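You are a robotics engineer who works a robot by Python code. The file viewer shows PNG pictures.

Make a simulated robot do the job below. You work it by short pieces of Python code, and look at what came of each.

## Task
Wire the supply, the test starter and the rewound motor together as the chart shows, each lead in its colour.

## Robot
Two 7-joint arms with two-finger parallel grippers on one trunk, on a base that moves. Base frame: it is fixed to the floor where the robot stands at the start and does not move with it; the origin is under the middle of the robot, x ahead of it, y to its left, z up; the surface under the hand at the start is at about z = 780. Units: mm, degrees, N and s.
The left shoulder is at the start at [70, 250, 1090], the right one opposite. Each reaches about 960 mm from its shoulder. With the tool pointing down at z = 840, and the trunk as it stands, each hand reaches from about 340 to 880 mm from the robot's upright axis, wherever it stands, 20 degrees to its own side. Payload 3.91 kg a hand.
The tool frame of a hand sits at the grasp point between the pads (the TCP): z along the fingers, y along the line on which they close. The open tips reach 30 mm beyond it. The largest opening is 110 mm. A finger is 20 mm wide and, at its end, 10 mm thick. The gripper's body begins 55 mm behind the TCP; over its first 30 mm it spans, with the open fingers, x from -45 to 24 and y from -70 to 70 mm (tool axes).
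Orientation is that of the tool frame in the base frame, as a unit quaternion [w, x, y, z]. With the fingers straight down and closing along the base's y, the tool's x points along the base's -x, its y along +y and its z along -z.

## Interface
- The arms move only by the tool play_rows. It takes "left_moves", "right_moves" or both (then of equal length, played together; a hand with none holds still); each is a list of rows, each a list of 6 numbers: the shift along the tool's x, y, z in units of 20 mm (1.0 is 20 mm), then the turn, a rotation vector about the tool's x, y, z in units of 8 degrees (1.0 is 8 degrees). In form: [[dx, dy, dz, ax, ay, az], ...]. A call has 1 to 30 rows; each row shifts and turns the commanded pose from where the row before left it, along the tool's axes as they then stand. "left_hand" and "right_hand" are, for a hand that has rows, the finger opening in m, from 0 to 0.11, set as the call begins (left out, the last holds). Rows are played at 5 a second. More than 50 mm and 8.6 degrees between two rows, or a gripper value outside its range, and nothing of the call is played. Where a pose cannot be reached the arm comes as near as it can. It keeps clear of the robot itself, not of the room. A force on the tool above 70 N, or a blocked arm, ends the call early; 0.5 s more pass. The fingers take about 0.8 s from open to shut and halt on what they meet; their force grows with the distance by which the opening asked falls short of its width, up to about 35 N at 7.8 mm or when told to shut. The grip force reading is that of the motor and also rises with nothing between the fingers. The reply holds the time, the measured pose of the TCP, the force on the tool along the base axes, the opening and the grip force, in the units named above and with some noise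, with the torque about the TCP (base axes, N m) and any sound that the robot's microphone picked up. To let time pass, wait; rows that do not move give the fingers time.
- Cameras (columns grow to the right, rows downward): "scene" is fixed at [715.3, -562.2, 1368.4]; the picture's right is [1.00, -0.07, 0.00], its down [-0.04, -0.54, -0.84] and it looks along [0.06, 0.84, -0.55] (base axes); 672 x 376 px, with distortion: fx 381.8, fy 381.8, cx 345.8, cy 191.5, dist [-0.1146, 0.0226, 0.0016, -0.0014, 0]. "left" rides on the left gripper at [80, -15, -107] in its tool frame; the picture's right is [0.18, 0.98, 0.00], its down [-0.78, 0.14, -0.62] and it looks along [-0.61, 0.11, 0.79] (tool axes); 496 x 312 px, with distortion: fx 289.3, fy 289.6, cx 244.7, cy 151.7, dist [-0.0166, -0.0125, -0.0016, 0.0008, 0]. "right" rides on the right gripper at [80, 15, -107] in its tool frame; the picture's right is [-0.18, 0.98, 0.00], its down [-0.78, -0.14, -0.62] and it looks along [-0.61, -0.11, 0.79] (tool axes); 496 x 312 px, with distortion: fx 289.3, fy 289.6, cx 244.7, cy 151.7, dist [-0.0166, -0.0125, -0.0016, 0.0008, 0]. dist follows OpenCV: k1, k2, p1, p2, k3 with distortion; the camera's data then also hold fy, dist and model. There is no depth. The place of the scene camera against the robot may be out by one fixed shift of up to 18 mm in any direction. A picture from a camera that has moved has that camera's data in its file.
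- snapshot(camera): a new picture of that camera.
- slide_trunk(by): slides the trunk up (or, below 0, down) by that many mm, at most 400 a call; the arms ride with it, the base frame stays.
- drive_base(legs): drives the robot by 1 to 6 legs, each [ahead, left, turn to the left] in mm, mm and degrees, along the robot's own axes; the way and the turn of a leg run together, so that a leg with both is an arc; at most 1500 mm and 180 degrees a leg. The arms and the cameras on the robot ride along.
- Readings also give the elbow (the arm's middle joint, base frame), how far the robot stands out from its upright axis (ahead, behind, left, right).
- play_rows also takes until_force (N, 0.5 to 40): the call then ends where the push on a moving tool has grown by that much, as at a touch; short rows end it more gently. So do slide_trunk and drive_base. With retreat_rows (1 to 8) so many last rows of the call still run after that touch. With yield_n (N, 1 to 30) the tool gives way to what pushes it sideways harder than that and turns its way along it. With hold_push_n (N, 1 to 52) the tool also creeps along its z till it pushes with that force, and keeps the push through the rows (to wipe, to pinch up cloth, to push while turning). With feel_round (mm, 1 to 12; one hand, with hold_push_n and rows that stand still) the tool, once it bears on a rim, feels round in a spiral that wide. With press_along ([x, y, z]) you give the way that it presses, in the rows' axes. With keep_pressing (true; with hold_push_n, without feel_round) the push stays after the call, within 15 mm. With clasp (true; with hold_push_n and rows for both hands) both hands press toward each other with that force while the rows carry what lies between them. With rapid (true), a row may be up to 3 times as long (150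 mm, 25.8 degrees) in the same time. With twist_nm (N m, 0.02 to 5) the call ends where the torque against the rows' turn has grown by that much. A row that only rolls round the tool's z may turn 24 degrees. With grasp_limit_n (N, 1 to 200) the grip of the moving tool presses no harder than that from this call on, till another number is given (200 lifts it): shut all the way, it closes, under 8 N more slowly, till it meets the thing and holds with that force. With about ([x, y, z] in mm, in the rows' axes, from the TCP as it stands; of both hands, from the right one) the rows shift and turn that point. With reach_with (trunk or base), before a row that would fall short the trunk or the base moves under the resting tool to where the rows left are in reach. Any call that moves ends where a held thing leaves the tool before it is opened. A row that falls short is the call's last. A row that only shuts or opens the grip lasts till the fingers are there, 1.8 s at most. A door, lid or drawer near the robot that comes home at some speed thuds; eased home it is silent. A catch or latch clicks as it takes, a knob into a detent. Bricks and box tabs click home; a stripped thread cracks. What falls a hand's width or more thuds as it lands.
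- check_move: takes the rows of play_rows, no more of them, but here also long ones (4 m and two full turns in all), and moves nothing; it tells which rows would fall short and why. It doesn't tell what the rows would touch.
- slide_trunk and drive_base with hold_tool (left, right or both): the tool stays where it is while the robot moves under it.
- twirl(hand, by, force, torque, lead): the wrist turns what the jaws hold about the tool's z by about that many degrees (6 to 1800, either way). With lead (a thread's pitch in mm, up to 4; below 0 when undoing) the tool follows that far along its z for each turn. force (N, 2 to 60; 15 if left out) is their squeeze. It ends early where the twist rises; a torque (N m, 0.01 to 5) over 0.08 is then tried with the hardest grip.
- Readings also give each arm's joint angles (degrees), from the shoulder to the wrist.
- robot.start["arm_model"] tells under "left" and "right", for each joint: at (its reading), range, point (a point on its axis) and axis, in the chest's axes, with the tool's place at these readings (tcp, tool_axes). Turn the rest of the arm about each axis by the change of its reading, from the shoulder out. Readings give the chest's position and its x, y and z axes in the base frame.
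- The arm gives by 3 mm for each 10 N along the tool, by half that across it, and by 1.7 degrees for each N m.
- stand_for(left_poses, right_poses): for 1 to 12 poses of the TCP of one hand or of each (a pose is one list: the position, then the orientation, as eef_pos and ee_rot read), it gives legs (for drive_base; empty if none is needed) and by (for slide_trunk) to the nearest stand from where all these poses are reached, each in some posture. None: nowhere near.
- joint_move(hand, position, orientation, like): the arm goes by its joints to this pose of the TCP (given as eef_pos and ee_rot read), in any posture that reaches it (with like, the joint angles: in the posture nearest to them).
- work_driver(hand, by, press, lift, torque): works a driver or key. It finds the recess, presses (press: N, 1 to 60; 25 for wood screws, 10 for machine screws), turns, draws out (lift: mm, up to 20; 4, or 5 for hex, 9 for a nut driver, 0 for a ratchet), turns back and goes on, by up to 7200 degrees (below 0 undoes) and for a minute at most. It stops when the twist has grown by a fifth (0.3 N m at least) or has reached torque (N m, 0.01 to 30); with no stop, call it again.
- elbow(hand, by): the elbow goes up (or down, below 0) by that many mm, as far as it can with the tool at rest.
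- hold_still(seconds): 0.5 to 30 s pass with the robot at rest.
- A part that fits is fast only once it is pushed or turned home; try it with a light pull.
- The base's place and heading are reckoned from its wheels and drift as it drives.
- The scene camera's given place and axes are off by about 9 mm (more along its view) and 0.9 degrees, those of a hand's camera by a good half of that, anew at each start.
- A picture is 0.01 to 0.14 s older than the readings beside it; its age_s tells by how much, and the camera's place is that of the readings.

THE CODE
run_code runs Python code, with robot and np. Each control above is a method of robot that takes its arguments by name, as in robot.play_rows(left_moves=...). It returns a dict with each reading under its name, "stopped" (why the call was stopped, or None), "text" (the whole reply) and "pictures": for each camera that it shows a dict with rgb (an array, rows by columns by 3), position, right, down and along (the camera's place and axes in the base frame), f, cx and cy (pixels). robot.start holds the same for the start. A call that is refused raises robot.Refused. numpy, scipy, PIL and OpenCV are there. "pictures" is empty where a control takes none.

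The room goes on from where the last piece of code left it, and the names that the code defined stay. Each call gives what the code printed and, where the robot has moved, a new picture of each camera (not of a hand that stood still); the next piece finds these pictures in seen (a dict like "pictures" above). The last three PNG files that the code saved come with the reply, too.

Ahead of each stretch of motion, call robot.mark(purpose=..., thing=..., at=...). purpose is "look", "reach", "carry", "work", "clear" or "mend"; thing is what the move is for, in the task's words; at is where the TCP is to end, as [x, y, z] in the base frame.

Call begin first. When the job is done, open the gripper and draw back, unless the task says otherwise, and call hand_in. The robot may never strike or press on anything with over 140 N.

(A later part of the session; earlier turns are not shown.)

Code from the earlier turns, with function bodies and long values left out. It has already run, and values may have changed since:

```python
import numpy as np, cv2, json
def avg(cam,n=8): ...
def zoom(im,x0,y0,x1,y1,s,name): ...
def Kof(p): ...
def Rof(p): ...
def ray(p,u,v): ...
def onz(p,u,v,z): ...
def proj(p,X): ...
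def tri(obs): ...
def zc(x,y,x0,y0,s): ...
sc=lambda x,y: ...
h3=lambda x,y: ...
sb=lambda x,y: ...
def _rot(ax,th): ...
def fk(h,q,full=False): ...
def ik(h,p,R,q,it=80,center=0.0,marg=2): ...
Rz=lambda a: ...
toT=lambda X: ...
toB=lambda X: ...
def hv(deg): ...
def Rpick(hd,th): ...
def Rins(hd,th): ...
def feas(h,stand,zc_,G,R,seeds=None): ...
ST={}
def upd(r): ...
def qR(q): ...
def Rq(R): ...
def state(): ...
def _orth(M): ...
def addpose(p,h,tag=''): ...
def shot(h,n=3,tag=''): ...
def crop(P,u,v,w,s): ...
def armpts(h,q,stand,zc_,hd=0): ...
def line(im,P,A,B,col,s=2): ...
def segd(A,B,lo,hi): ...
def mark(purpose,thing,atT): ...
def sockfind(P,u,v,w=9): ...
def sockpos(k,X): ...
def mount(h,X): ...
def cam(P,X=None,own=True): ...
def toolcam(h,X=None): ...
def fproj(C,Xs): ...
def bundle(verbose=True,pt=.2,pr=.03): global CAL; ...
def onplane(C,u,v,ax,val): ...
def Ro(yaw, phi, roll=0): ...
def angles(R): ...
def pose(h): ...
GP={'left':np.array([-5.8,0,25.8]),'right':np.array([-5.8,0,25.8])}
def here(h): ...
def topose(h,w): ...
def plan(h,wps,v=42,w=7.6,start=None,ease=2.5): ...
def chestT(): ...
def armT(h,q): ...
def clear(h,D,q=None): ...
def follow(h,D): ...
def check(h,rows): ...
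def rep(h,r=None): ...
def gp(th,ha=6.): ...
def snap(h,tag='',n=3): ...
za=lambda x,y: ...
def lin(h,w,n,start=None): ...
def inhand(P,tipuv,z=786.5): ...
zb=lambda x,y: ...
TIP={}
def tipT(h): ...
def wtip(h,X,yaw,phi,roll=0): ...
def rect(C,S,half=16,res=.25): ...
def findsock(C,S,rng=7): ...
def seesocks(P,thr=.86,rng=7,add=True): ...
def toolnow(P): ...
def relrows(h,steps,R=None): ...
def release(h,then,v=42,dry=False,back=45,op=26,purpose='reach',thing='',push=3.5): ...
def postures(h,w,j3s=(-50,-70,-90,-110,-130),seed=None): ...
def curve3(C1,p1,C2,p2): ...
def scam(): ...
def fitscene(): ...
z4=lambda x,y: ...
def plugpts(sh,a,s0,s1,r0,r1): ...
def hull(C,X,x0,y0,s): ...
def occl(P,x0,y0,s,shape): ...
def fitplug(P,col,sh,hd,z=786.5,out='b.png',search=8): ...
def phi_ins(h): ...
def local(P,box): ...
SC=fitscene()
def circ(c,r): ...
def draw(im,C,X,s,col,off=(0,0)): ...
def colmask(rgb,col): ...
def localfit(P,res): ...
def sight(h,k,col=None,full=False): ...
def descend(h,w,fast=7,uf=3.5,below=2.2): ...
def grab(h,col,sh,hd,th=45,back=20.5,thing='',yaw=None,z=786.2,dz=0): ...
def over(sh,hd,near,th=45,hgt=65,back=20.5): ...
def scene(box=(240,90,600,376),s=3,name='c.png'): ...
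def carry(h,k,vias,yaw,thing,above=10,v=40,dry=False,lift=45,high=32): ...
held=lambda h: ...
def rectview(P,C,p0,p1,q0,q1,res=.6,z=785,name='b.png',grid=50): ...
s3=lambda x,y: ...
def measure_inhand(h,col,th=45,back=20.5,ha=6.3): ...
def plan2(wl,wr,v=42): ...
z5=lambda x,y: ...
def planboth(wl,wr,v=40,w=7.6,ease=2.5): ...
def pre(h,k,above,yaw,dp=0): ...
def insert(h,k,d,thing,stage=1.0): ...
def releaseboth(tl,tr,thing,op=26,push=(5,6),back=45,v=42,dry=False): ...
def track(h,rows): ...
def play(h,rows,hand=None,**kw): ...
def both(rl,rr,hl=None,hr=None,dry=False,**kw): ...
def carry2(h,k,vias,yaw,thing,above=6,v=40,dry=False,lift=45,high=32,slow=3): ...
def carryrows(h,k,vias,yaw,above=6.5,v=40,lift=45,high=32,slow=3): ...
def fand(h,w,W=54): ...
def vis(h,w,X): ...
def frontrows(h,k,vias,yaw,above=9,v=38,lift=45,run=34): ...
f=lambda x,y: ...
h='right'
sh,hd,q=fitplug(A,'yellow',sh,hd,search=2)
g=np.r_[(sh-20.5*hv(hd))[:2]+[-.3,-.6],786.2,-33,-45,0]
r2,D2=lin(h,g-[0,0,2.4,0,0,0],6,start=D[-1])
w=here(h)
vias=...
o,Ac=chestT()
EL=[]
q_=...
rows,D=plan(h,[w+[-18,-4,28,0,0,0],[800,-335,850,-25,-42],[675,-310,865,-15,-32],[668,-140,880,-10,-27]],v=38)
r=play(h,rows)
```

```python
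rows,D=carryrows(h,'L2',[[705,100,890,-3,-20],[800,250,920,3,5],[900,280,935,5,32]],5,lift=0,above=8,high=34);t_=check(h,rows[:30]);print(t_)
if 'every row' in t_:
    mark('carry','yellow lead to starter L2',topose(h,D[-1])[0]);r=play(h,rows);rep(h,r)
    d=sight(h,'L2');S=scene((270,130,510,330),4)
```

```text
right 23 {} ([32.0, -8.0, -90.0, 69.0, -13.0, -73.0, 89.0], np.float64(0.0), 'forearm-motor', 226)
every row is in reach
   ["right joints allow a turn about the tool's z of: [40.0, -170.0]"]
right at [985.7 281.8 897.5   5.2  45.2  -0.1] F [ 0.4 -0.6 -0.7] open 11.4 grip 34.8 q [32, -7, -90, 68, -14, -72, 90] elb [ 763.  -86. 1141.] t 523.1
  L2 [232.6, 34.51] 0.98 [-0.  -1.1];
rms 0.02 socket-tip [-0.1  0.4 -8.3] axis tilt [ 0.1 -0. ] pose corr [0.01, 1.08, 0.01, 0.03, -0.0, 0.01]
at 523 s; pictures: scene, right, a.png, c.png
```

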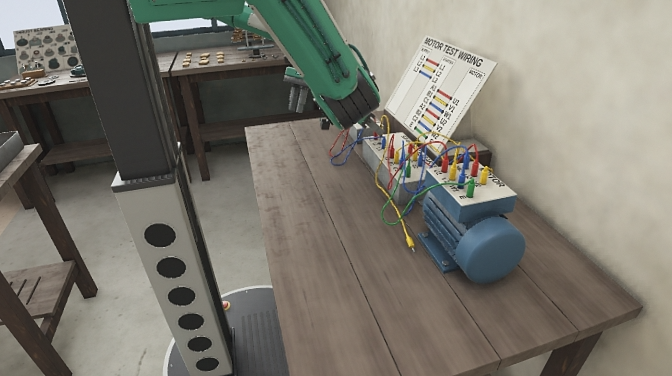

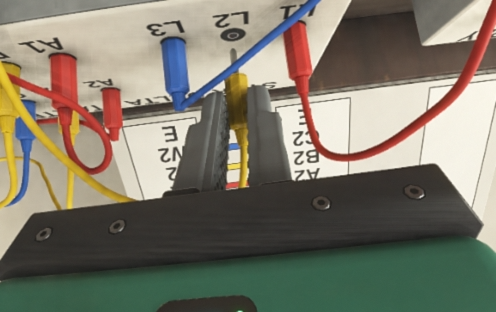

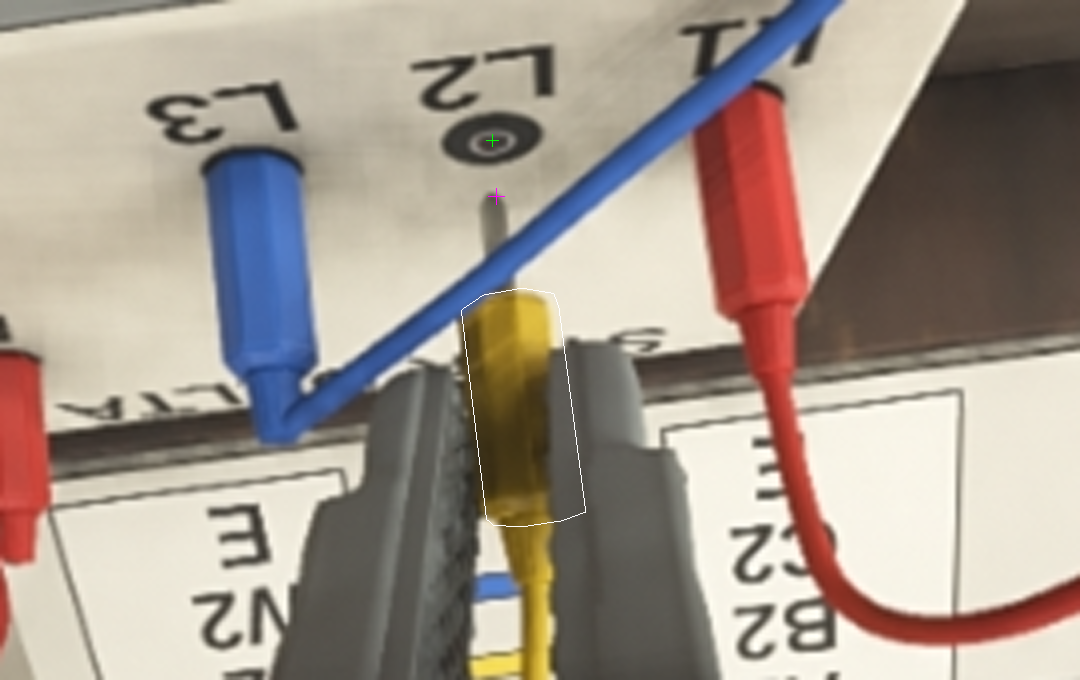

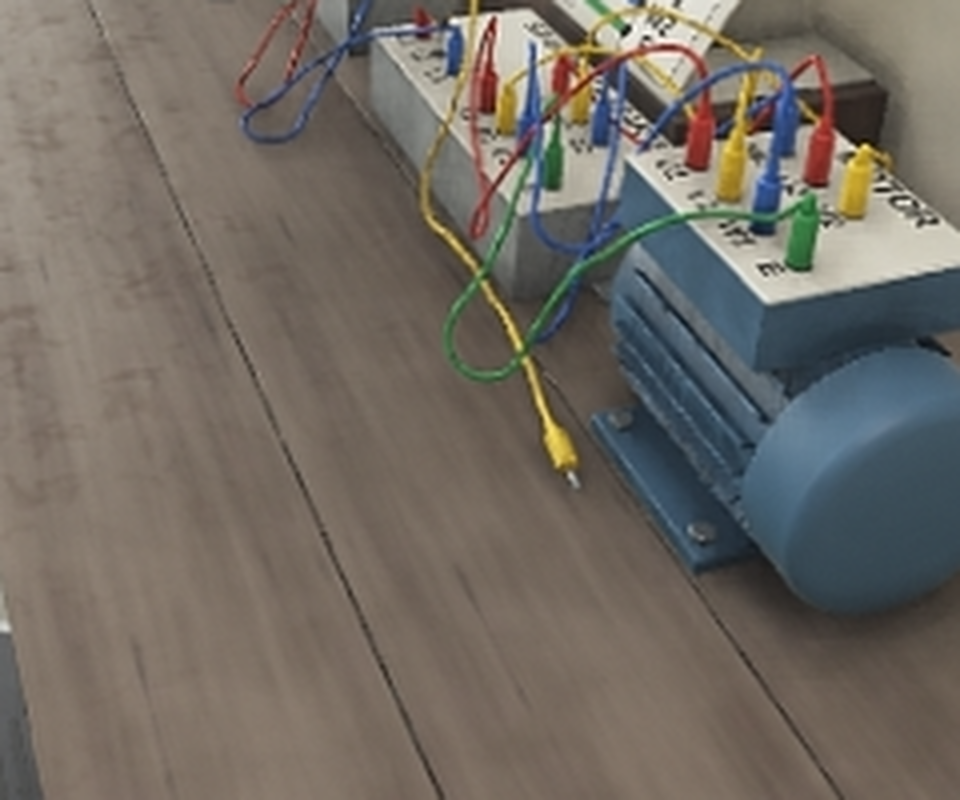

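```python
TIP[h][1]=.85
ok=insert(h,'L2',(d+[0,.65,0])*[.8,.8,1],'yellow plug into starter L2',stage=.3)
```

```text
L2 [231.38, 43.48] 0.92 [-0.5 -0.6];
rms 0.01 socket-tip [-0.1 -0.2 -3.2] axis tilt [ 0.1 -0. ] pose corr [0.11, 0.58, 0.19, 0.02, -0.01, 0.01]
 started [ 0.5  0.3 -6.4] F [-1.  -0.7  2.8] False
   ["right joints allow a turn about the tool's z of: [20.0, -150.0]", 'heard: snap']
right at [985.8 284.2 873.8   5.2  45.9  -0.1] F [-3.3 -3.3 16.8] open 11.4 grip 34.9 q [31, -9, -92, 62, -16, -68, 92] elb [ 757.  -76. 1140.] t 526.7

socket-tip [-0.8 -0.2 15.4] axis tilt [ 0.7 -0.1] pose corr [0.0, 0.0, 0.0, 0.0, 0.0, 0.0]
SEATED depth 15.4 snap True
at 527 s; pictures: scene, right, a.png
```

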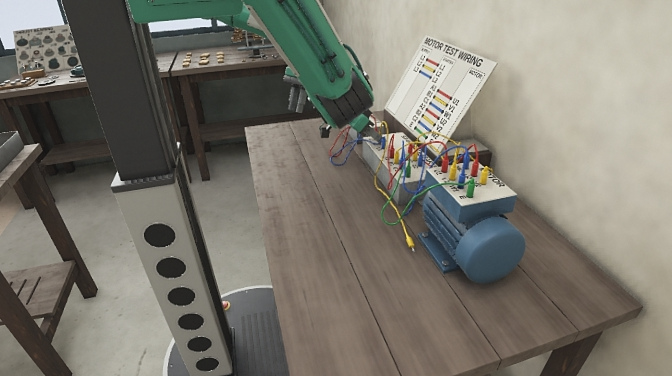

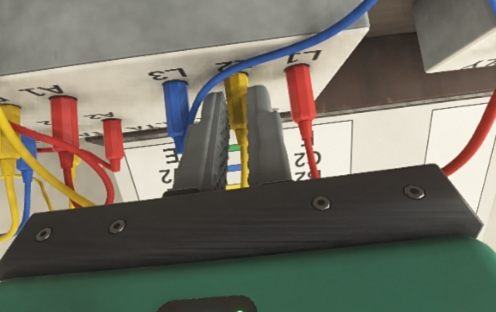

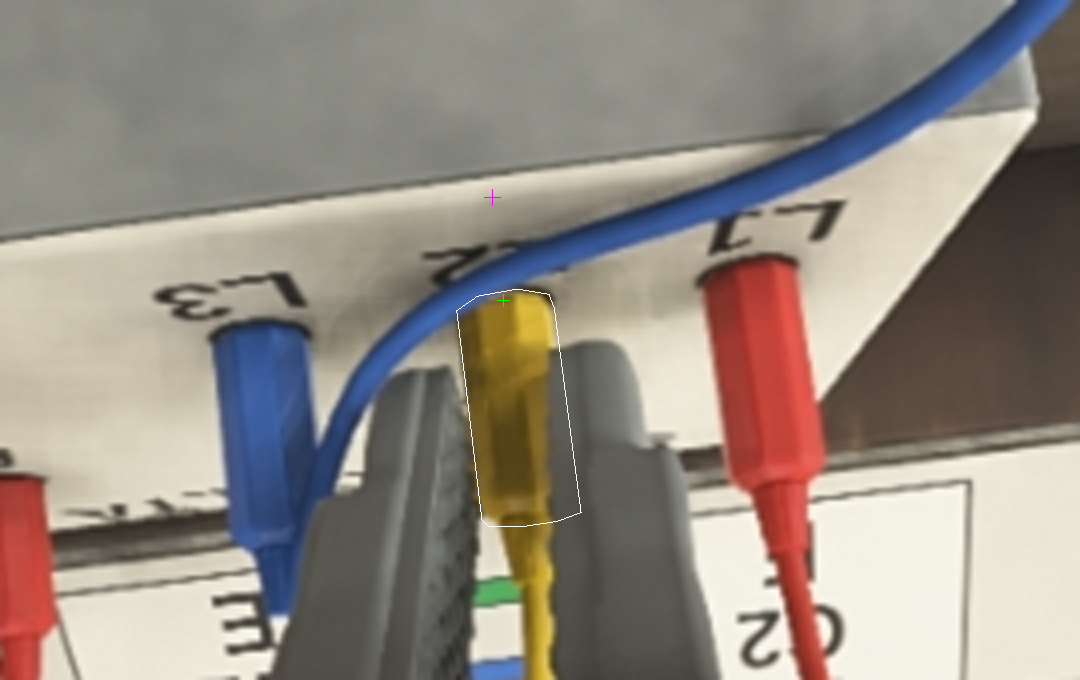

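```python
X=[[905,-130,786],[870,10,820],[900,-40,900],[915,50,785]]
for w in ([800,0,990,-10,0],[790,-20,980,-10,5],[780,-40,980,0,8]):print(w,vis('right',w,X))
then=[[870,225,985,2,22],[785,-30,975,-3,6]]
release('right',then,dry=True,push=5)
```

```text
[800, 0, 990, -10, 0] [[180, 128], [271, 85], [238, 161], [308, 94]]
[790, -20, 980, -10, 5] [[193, 118], [290, 77], [259, 158], [325, 84]]
[780, -40, 980, 0, 8] [[189, 105], [295, 81], [259, 156], [323, 90]]
14 {} ([16.0, 37.0, -70.0, 128.0, 22.0, -96.0, 77.0], np.float64(0.0), 'forearm-motor', 246) every row is in reach
at 527 s; pictures: scene
```

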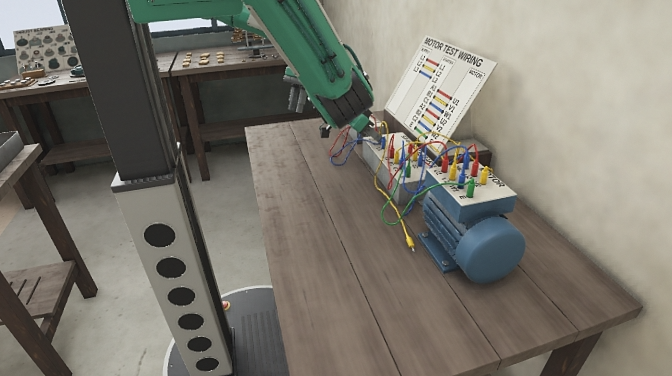

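```python
S0=avg('scene',5)
w=[795,-10,965,16,4];print(vis('right',w,X))
r=release('right',[[875,225,985,6,22],w],push=5,op=20.5,purpose='clear',thing=('yellow plug in starter L2','right hand, out of the way'))
A=snap('right');Av=avg('right',4);zoom(Av['rgb'],40,0,400,220,3,'a.png');zoom(S0['rgb'],360,150,460,265,9,'c.png')
```

```text
[[133, 97], [251, 97], [197, 165], [276, 115]]
13 {} ([23.0, 36.0, -76.0, 125.0, 27.0, -92.0, 62.0], np.float64(0.0), 'forearm-motor', 246) every row is in reach
   ["right joints allow a turn about the tool's z of: [170.0, -290.0]"]
right at [796.1  -9.2 958.4  16.    3.4   0.4] F [-0.1 -0.5  0.2] open 20.1 grip 0.1 q [23, 36, -77, 124, 28, -90, 63] elb [ 691. -377. 1171.] t 531.1
at 531 s; pictures: scene, right, a.png, c.png
```

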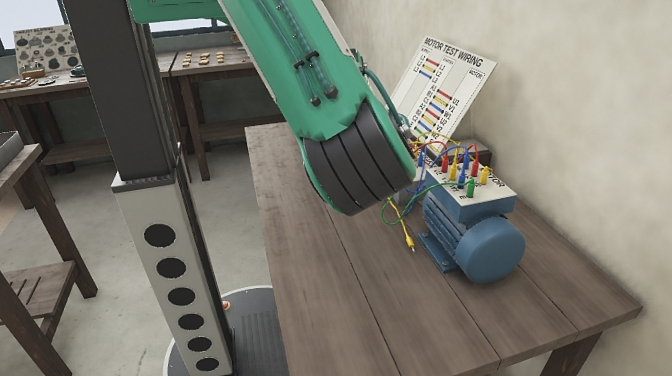

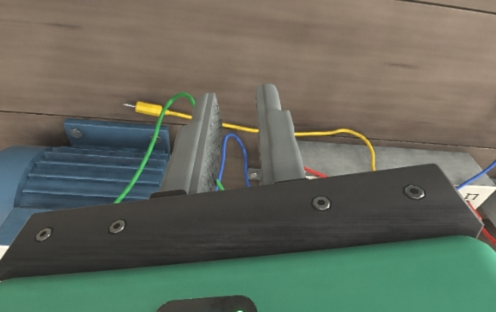

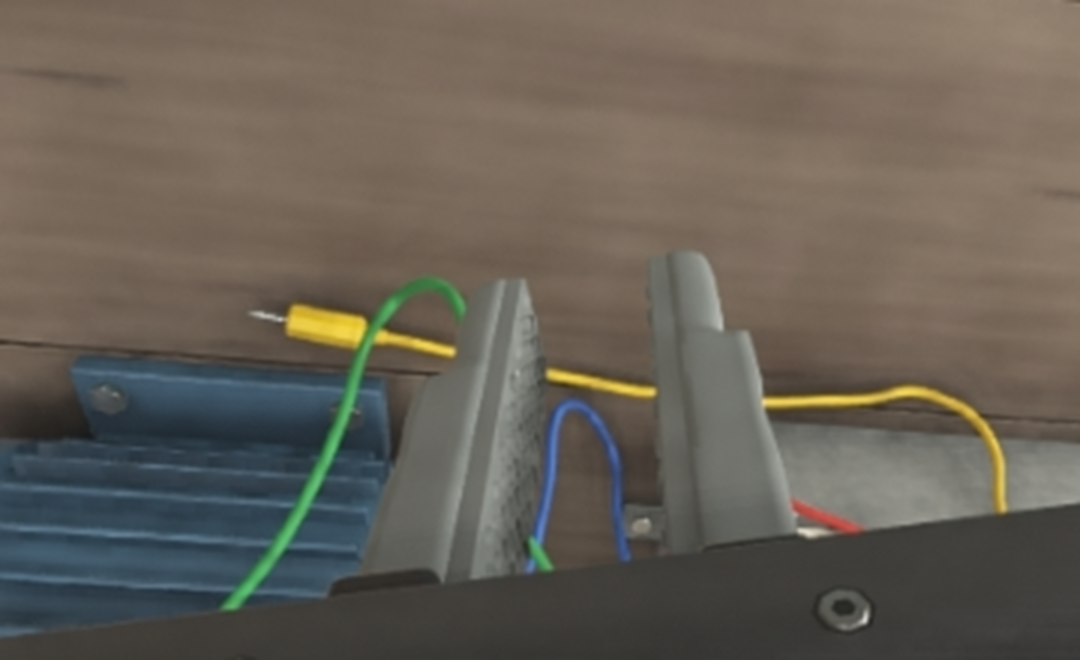

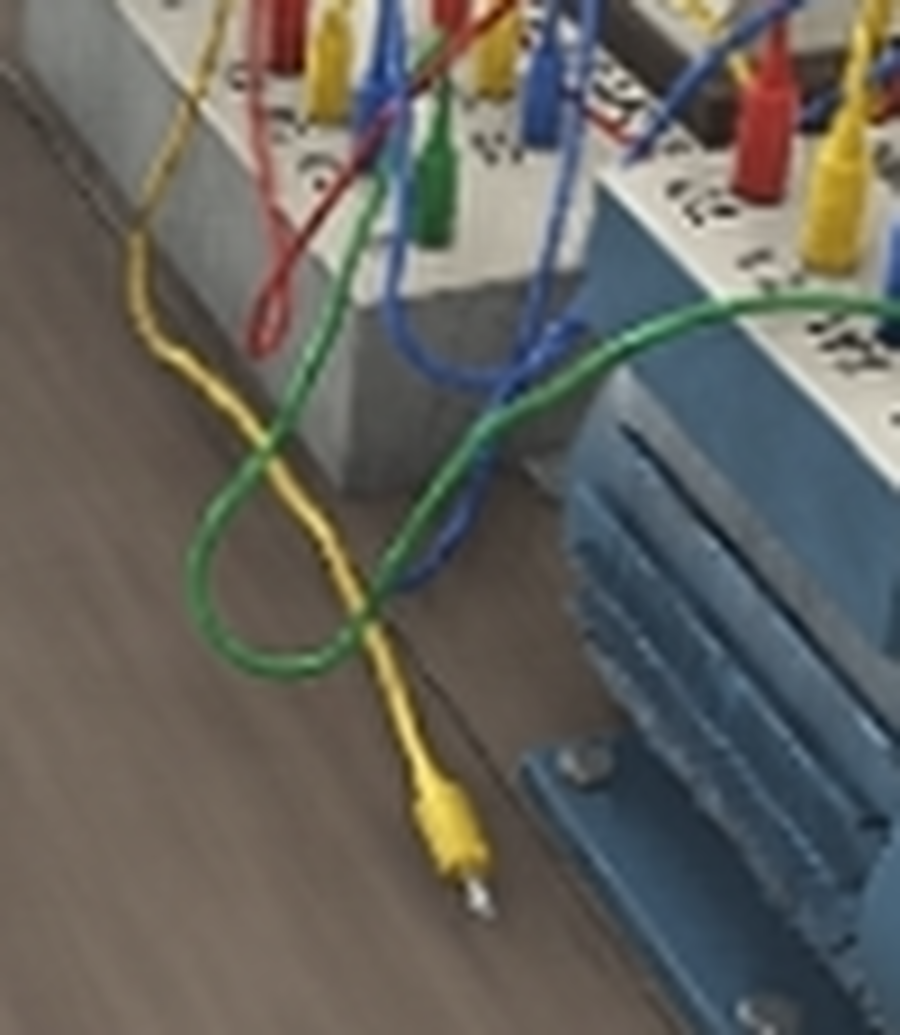

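```python
C=cam(A);fa=lambda x,y:(40+(x+.5)/3-.5,(y+.5)/3-.5);fs=lambda x,y:(360+(x+.5)/9-.5,150+(y+.5)/9-.5)
t=onz(C,*fa(250,314),786.5);e=onz(C,*fa(388,339),786.5);hd=np.degrees(np.arctan2(*(t-e)[1::-1]));sh=t-16*hv(hd);print(sh,hd,np.linalg.norm(t-e))
sh,hd,q=fitplug(A,'yellow',sh,hd,search=2,out=None)
print('scene',onz(SC,*fs(487,915),786.5),onz(SC,*fs(420,762),786.5))
# green loop: match hand-camera points to the scene curve
cur=np.array([fs(*p) for p in[(385,170),(330,310),(265,455),(205,540),(197,590),(225,645),(285,668),(340,645),(375,600),(420,515),(490,425),(570,380),(650,330),(740,303),(850,303)]])
cur=np.concatenate([np.linspace(a,b,30) for a,b in zip(cur[:-1],cur[1:])])
for xy in((463,315),(432,285),(395,300),(365,345),(345,415),(310,495),(270,560),(232,605),(540,550)):
    zs=np.arange(783,1000,1.);X=np.array([onz(C,*fa(*xy),z) for z in zs]);dd=np.linalg.norm(fproj(SC,X)[:,None]-cur[None],axis=2).min(1)
    k=[i for i in range(1,len(zs)-1) if dd[i]<1 and dd[i]<=dd[i-1] and dd[i]<dd[i+1]];print(xy,[X[i].round(0).tolist() for i in k])
print('foot',[onz(C,*fa(*p),790).round(0).tolist() for p in((73,360),(385,380))])
```

```text
[ 911.9 -122.9  786.5] -97.38856335009795 55.06203768409663
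plug shoulder [ 910.3 -123.5  786.5] heading -98.3 fit 0.88
scene [ 908.  -142.4  786.5] [917.  -81.7 786.5]
(463, 315) [[892.0, -51.0, 802.0], [866.0, -47.0, 842.0]]
(432, 285) [[869.0, -60.0, 820.0], [867.0, -60.0, 823.0], [866.0, -59.0, 825.0]]
(395, 300) [[874.0, -73.0, 823.0], [857.0, -67.0, 851.0]]
(365, 345) [[888.0, -83.0, 832.0], [860.0, -73.0, 872.0]]
(345, 415) [[901.0, -86.0, 856.0], [870.0, -75.0, 893.0]]
(310, 495) [[911.0, -92.0, 885.0], [877.0, -80.0, 919.0]]
(270, 560) [[919.0, -100.0, 907.0], [880.0, -85.0, 940.0]]
(232, 605) [[927.0, -109.0, 919.0], [881.0, -91.0, 954.0]]
(540, 550) [[973.0, -16.0, 848.0], [915.0, -17.0, 900.0]]
foot [[937.0, -215.0, 790.0], [936.0, -86.0, 790.0]]
at 531 s; pictures: none, as the robot has not moved
```

```python
def elbows(h,D):
    q_=np.array(ST[h+'_joint angles']);o,Ac=chestT();E=[]
    for x in D:
        p_,R_=topose(h,x);q_,e_=ik(h,Ac.T@(p_-o),Ac.T@R_,q_,it=25);E.append(armT(h,q_))
    return E
for w in([650,-300,880,0,0],[640,-280,870,-10,-10],[670,-300,870,10,10]):
    rows,D=plan('right',[[740,-150,930,8,0],w]);E=elbows('right',D);print(w,len(rows),follow('right',D),check('right',rows),E[-1][3].round(0),min(e[3][1] for e in E).round(0),fproj(SC,np.array([E[-1][3],E[-1][5],w[:3]])).round(0).tolist())
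yw=107;bb=hv(yw);ll=hv(yw-90);G=np.r_[(sh-20.5*hv(hd)-4*ll)[:2],786.2,yw,-45,0];print(G,clear('left',[G]))
PRE=G+np.r_[-92*ll+5*bb+[0,0,22],0,0,0]
rows,D=plan('left',[[765,170,915,68,-32],[785,-65,865,99,-43],PRE,G+[0,0,20,0,0,0],G]);print(len(rows),clear('left',D),follow('left',D),check('left',rows[:30]))
```

```text
[650, -300, 880, 0, 0] 10 ([1.0, 77.0, -77.0, 121.0, 20.0, -46.0, 72.0], np.float64(0.0), 'forearm-motor', 279) every row is in reach [ 560. -538. 1367.] -538.0 [[174.0, -52.0], [304.0, 189.0], [316.0, 301.0]]
[640, -280, 870, -10, -10] 10 ([4.0, 73.0, -76.0, 118.0, 36.0, -51.0, 70.0], np.float64(0.0), 'forearm-motor', 280) every row is in reach [ 567. -530. 1341.] -530.0 [[204.0, 11.0], [322.0, 188.0], [308.0, 297.0]]
[670, -300, 870, 10, 10] 10 ([-1.0, 76.0, -77.0, 118.0, 3.0, -40.0, 74.0], np.float64(0.0), 'forearm-motor', 279) every row is in reach [ 554. -537. 1363.] -537.0 [[162.0, -41.0], [293.0, 203.0], [328.0, 302.0]]
[ 909.4 -104.4  786.2  107.   -45.     0. ] {'motor': 14, 'motorbody': 2, 'starter': 27, 'table': 35}
20 {'motor': 14, 'motorbody': 2, 'starter': 27, 'table': 35} ([3.0, -13.0, -32.0, 60.0, 32.0, -38.0, 118.0], np.float64(0.0), 'forearm-motor', 136) left hand would fall short: row 14, 15, 16, 17, 18 (row 14: the arm would meet the other arm; short by 39.0 mm and 5.0 degrees; another posture of the arm reaches the last pose; with reach_with the robot looks for a place from which the rows are in reach)
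at 531 s; pictures: scene
```

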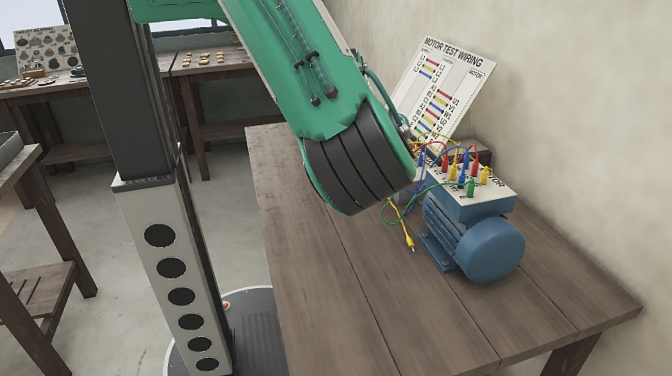

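```python
for w in([665,-255,850,-5,-3],[680,-240,850,0,0],[660,-230,850,-15,-8]):
    rows,D=plan('right',[[735,-135,915,6,0],w]);E=elbows('right',D);print(w,len(rows),follow('right',D),check('right',rows),E[-1][3].round(0),min(e[3][1] for e in E).round(0),fproj(SC,np.array([E[-1][3],E[-1][5],w[:3]])).round(0).tolist())
```

```text
[665, -255, 850, -5, -3] 10 ([3.0, 68.0, -76.0, 117.0, 25.0, -53.0, 73.0], np.float64(0.0), 'forearm-motor', 279) every row is in reach [ 568. -516. 1308.] -516.0 [[218.0, 76.0], [317.0, 188.0], [319.0, 292.0]]
[680, -240, 850, 0, 0] 9 ([4.0, 66.0, -76.0, 117.0, 21.0, -54.0, 71.0], np.float64(0.0), 'forearm-motor', 279) every row is in reach [ 572. -511. 1297.] -511.0 [[228.0, 94.0], [317.0, 182.0], [325.0, 284.0]]
[660, -230, 850, -15, -8] 9 ([3.0, 65.0, -74.0, 117.0, 32.0, -57.0, 78.0], np.float64(0.0), 'forearm-motor', 279) every row is in reach [ 570. -507. 1290.] -507.0 [[227.0, 104.0], [323.0, 181.0], [313.0, 282.0]]
at 531 s; pictures: scene
```

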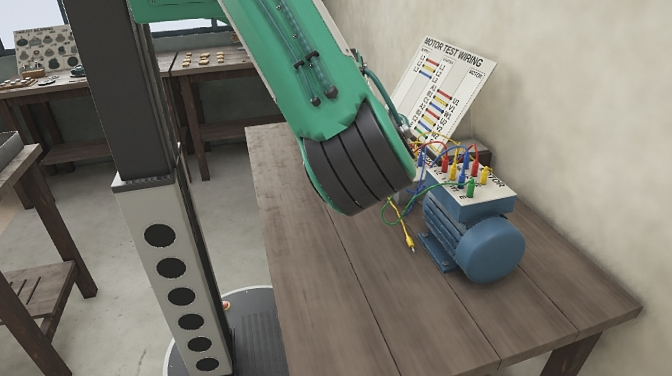

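```python
rr,Dr=plan('right',[[735,-135,915,4,0],[665,-245,855,-8,-3]])
mark('clear','right hand, to rest',topose('right',Dr[-1])[0]);r=play('right',rr);rep('right',r)
rl,Dl=plan('left',[[765,170,915,68,-32],[785,-65,865,99,-43],PRE]);t_=check('left',rl);print(len(rl),clear('left',Dl),t_)
if 'every row' in t_:
    mark('reach','yellow supply lead, second plug',topose('left',G)[0]);r=play('left',rl,hand=31);rep('left',r)
    B=snap('left');sh2,hd2,q=fitplug(B,'yellow',sh,hd,search=2);S=scene((350,150,490,290),6)
```

```text
["right joints allow a turn about the tool's z of: [180.0, -280.0]"]
right at [ 663.  -246.3  855.    -8.1   -2.9   -0.2] F [-0.  -0.2  0.2] open 20.1 grip 0.1 q [3, 67, -76, 118, 24, -54, 77] elb [ 566. -515. 1303.] t 533.8
17 {} every row is in reach
   ["left joints allow a turn about the tool's z of: [360.0, 0.0]"]
left at [ 818.8 -127.6  806.2  107.   -45.1    0. ] F [-0.1  0.8 -0.2] open 31.5 grip 0.0 q [-6, -8, -44, 72, 22, -36, 135] elb [ 543.  277. 1085.] t 538.4
plug shoulder [ 908.7 -123.6  786.5] heading -98.0 fit 0.96
at 538 s; pictures: scene, right, left, b.png, c.png
```

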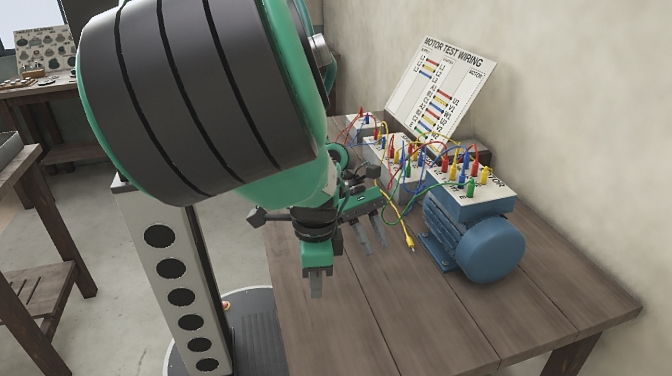

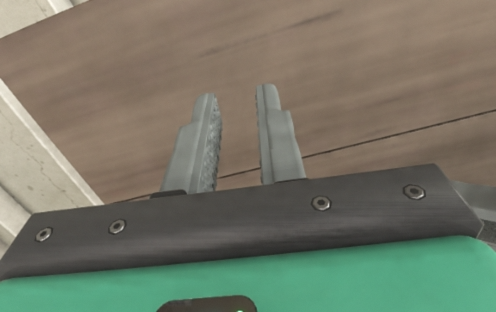

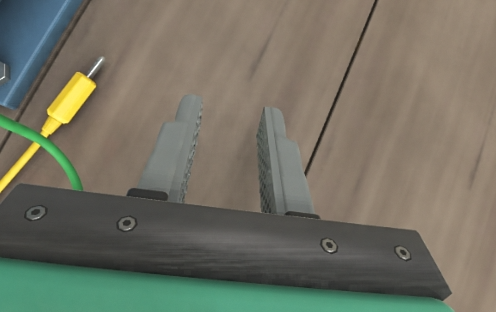

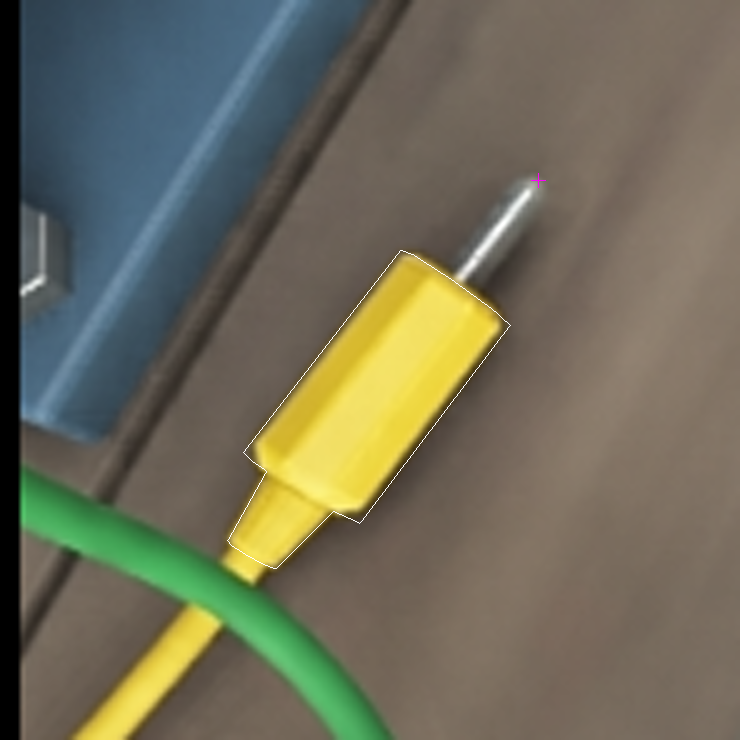

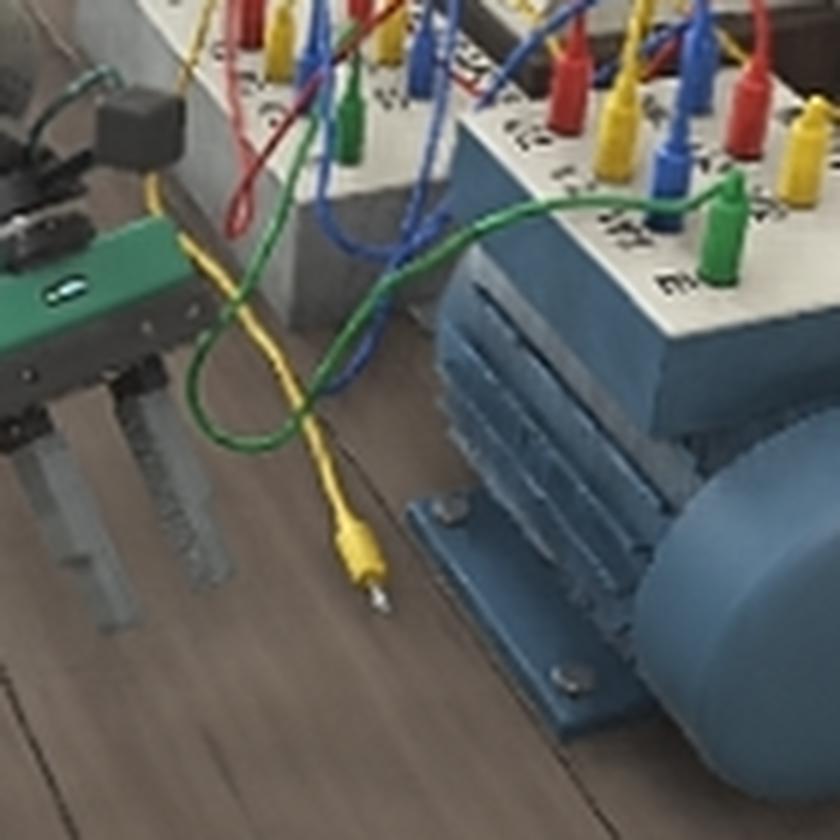

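```python
h='left';sh,hd=sh2,hd2;G=np.r_[(sh-20.5*hv(hd)-4*ll)[:2],786.2,yw,-45,0];print(G)
w1=G+np.r_[-22*ll+[0,0,17],0,0,0];rows,D=plan(h,[w1],v=20);r=play(h,rows)
if not r['stopped']:
    r=play(h,lin(h,G+[0,0,16,0,0,0],5,start=w1)[0],until_force=5)
rep(h,r);B=snap(h);sh2,hd2,q=fitplug(B,'yellow',sh,hd,search=2);S=scene((350,150,490,290),6)
```

```text
[ 907.7 -104.5  786.2  107.   -45.     0. ]
   ["left joints allow a turn about the tool's z of: [360.0, -10.0]"]
left at [ 910.1 -104.8  804.5  106.9  -45.2    0.1] F [-0.4 -0.2  0.2] open 31.5 grip 0.1 q [5, -8, -42, 64, 33, -37, 129] elb [ 615.  282. 1086.] t 541.6
plug shoulder [ 908.9 -123.7  786.5] heading -98.7 fit 0.98
at 542 s; pictures: scene, left, b.png, c.png
```

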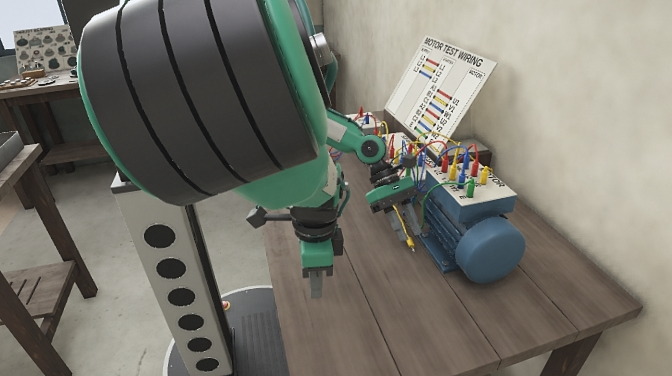

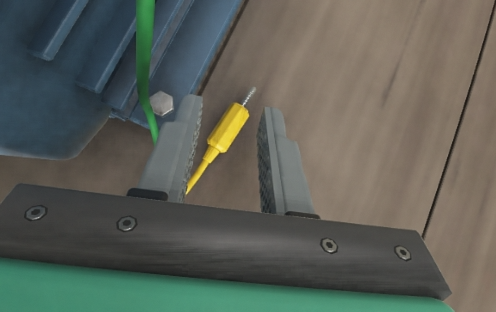

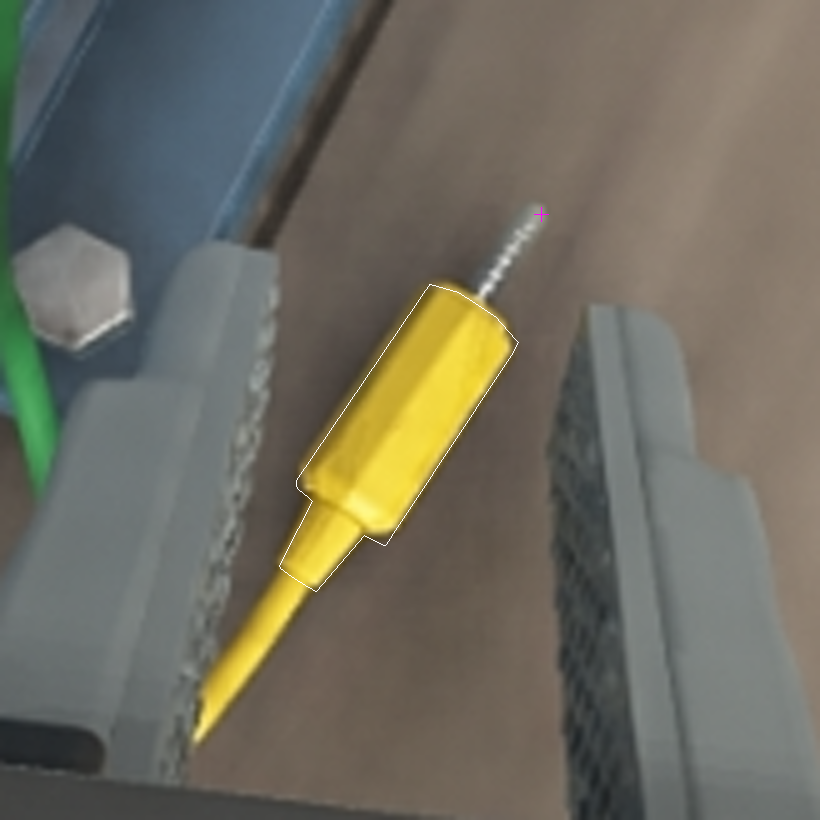

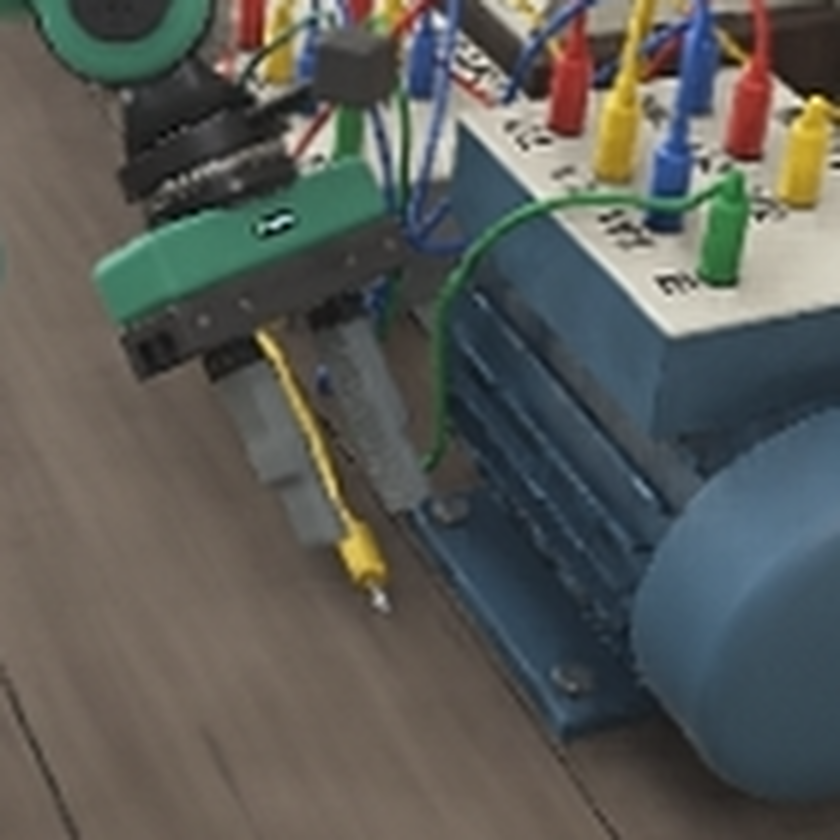

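```python
R=pose(h)[1];GP[h]=gp(45,6.2)
r=play(h,relrows(h,[[-1.2,-.3,-3.5],[-.6,-.2,-3]]+[[0,0,-2.8]]*5,R),until_force=3.5);print(r['stopped'],here(h))
if here(h)[2]<789.2:
    r=play(h,[[0]*6]*4,hand=0);rep(h,r);P=measure_inhand(h,'yellow')
```

```text
stopped in row 7 (left hand): the force on the tool changed by as much as was asked; the commanded pose now lies on the row's line, as far along as the tool got [ 907.1 -103.7  787.3  107.   -45.1   -0. ]
   ["left joints allow a turn about the tool's z of: [360.0, 0.0]"]
left at [ 906.7 -105.6  787.1  106.9  -44.9   -0.2] F [0.8 0.  2.4] open 11.5 grip 34.6 q [6, -8, -42, 61, 35, -34, 127] elb [ 618.  277. 1084.] t 544.8
plug shoulder [ 913.6 -126.8  787.2] heading 287.7 fit 0.9
tip in tool [21.5 -0.7 52.5] nominal [20.2  0.  51.4] axis [0.708, -0.015, 0.706] opening 11.5
at 545 s; pictures: scene, left, b.png
```

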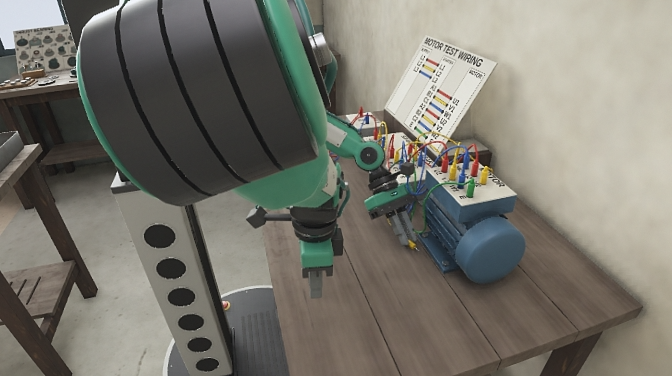

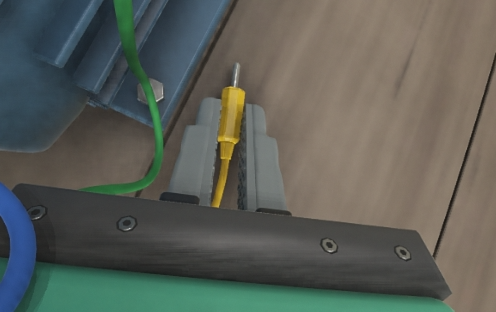

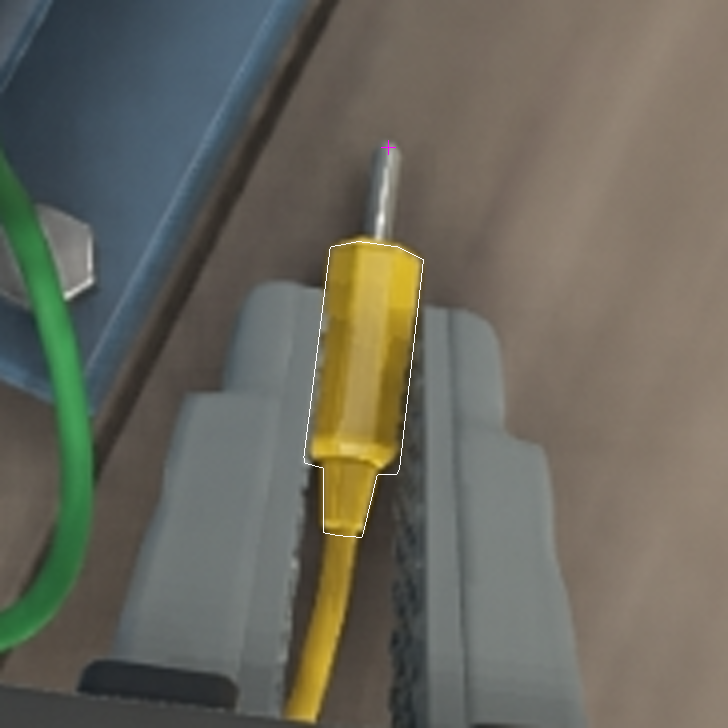

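```python
TIP[h][1]=-.4;w=here(h)
rows,D=plan(h,[w+[-22,-4,5,0,0,0],[815,-100,795,104,-45],[775,-20,825,92,-43],[768,90,875,76,-35]],v=26);t_=check(h,rows);print(len(rows),clear(h,D),t_)
if 'every row' in t_:
    mark('carry','yellow lead to supply L2',topose(h,D[-1])[0]);r=play(h,rows);rep(h,r);S=scene((320,100,500,280),5)
```

```text
14 {'motor': 13, 'motorbody': 5, 'starter': 30, 'table': 36} every row is in reach
   ["left joints allow a turn about the tool's z of: [360.0, -80.0]"]
left at [769.1  92.6 875.   76.1 -35.    0.2] F [-0.6  0.5 -0.4] open 11.5 grip 34.5 q [-2, 24, -50, 105, 44, -65, 120] elb [ 566.  492. 1104.] t 548.0
at 548 s; pictures: scene, left, c.png
```

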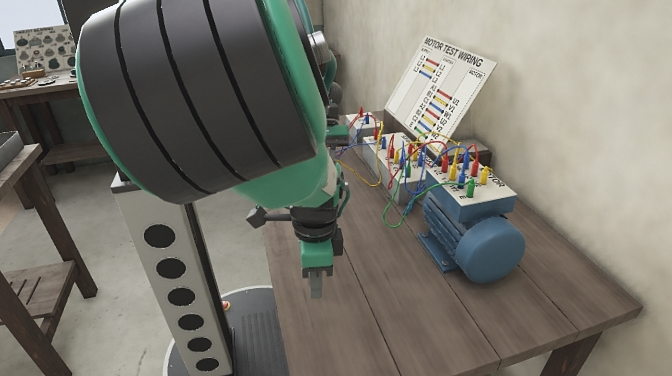

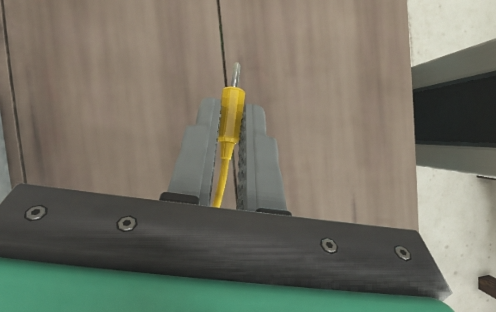

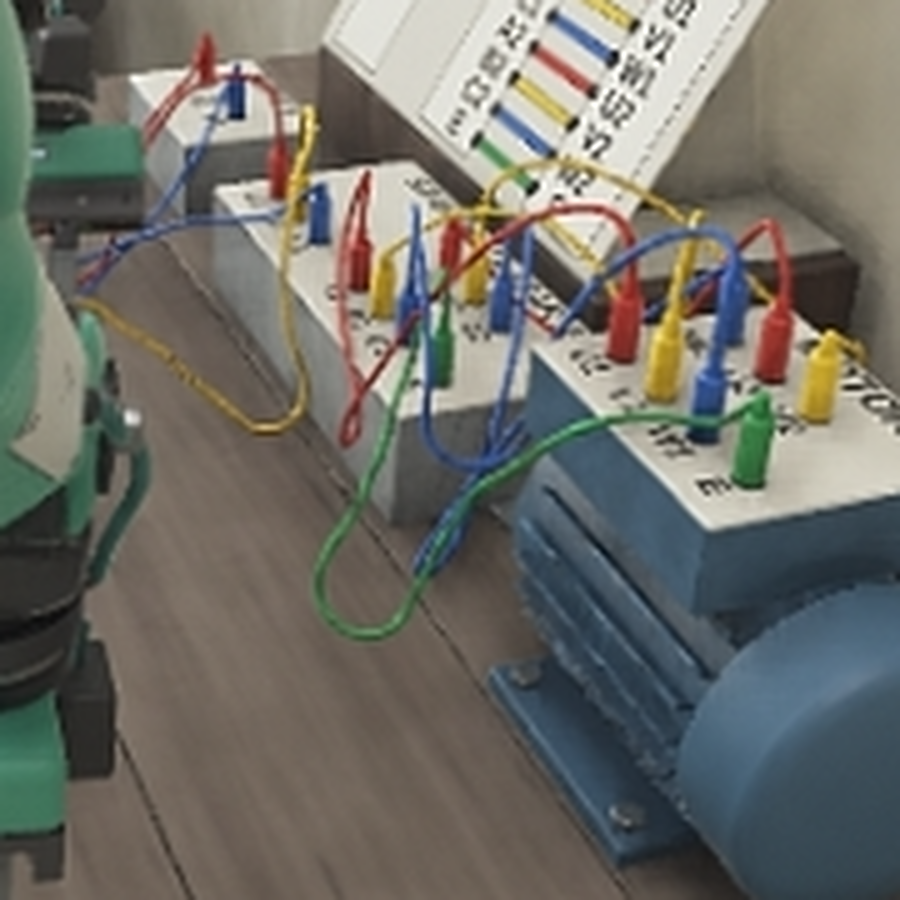

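```python
rows,D=carryrows(h,'sL2',[[785,290,935,48,-16],[865,470,960,18,12],[950,505,950,4,34]],0,lift=0,above=9,high=32);t_=check(h,rows[:30]);print(t_)
if 'every row' in t_:
    mark('carry','yellow lead to supply L2',topose(h,D[-1])[0]);r=play(h,rows);rep(h,r)
    d=sight(h,'sL2')
```

```text
left 22 {} ([2.0, 57.0, -47.0, 95.0, -8.0, -30.0, 76.0], np.float64(0.0), 'forearm-motor', 331)
every row is in reach
   ["left joints allow a turn about the tool's z of: [310.0, -220.0]"]
left at [1010.1  508.3  885.1   -0.1   44.8   -0.1] F [-1.1  0.6  0.2] open 11.5 grip 35.0 q [2, 56, -46, 94, -9, -29, 75] elb [ 590.  668. 1241.] t 553.6
  sL2 [237.1, 51.27] 0.97 [-0.7 -0.4];
rms 0.01 socket-tip [ 1.1 -1.1 -7.8] axis tilt [-0.3 -0.1] pose corr [0.13, 0.33, 0.29, 0.01, -0.01, 0.0]
at 554 s; pictures: scene, left, a.png
```

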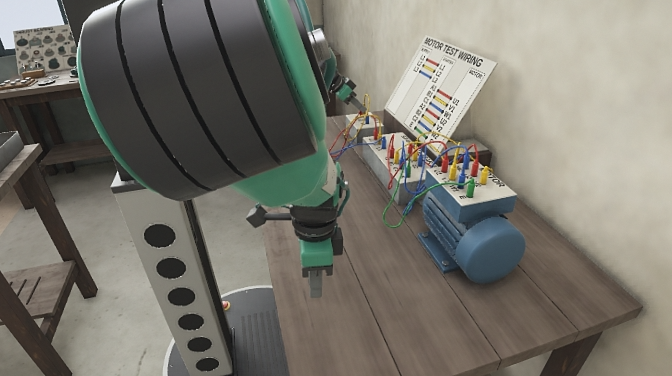

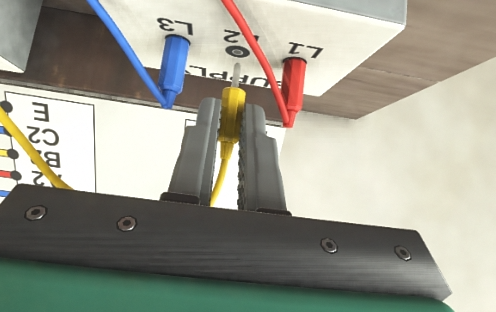

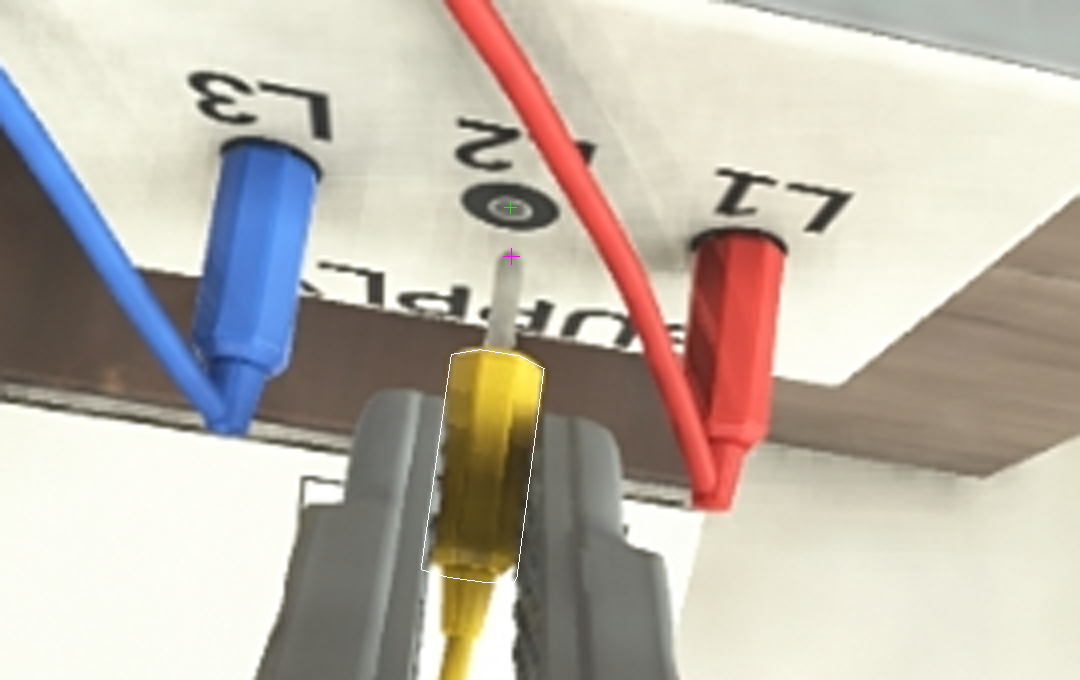

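```python
TIP[h]=TIP[h]+pose(h)[1].T@np.array([.7,0,-.4])
ok=insert(h,'sL2',(d+[-.7,0,.4])*[.7,.7,1],'yellow plug into supply L2',stage=.3)
```

```text
sL2 [239.83, 55.8] 0.98 [1.3 0. ];
rms 0.01 socket-tip [-0.1  0.8 -4.8] axis tilt [-0.2 -0.1] pose corr [-0.24, 0.02, -0.49, 0.0, 0.01, 0.0]
 started [-1.2  0.1 -8.6] F [-2.   1.1  3.2] False
   ["left joints allow a turn about the tool's z of: [320.0, -220.0]", 'heard: snap']
left at [1009.4  508.4  863.6    0.    45.6    0.2] F [-4.   0.7 13.2] open 11.5 grip 34.9 q [1, 52, -45, 90, -13, -27, 76] elb [ 590.  654. 1223.] t 557.1

socket-tip [ 0.6 -1.1 14.4] axis tilt [0.5 0.2] pose corr [0.0, 0.0, 0.0, 0.0, 0.0, 0.0]
SEATED depth 14.4 snap True
at 557 s; pictures: scene, left, a.png
```

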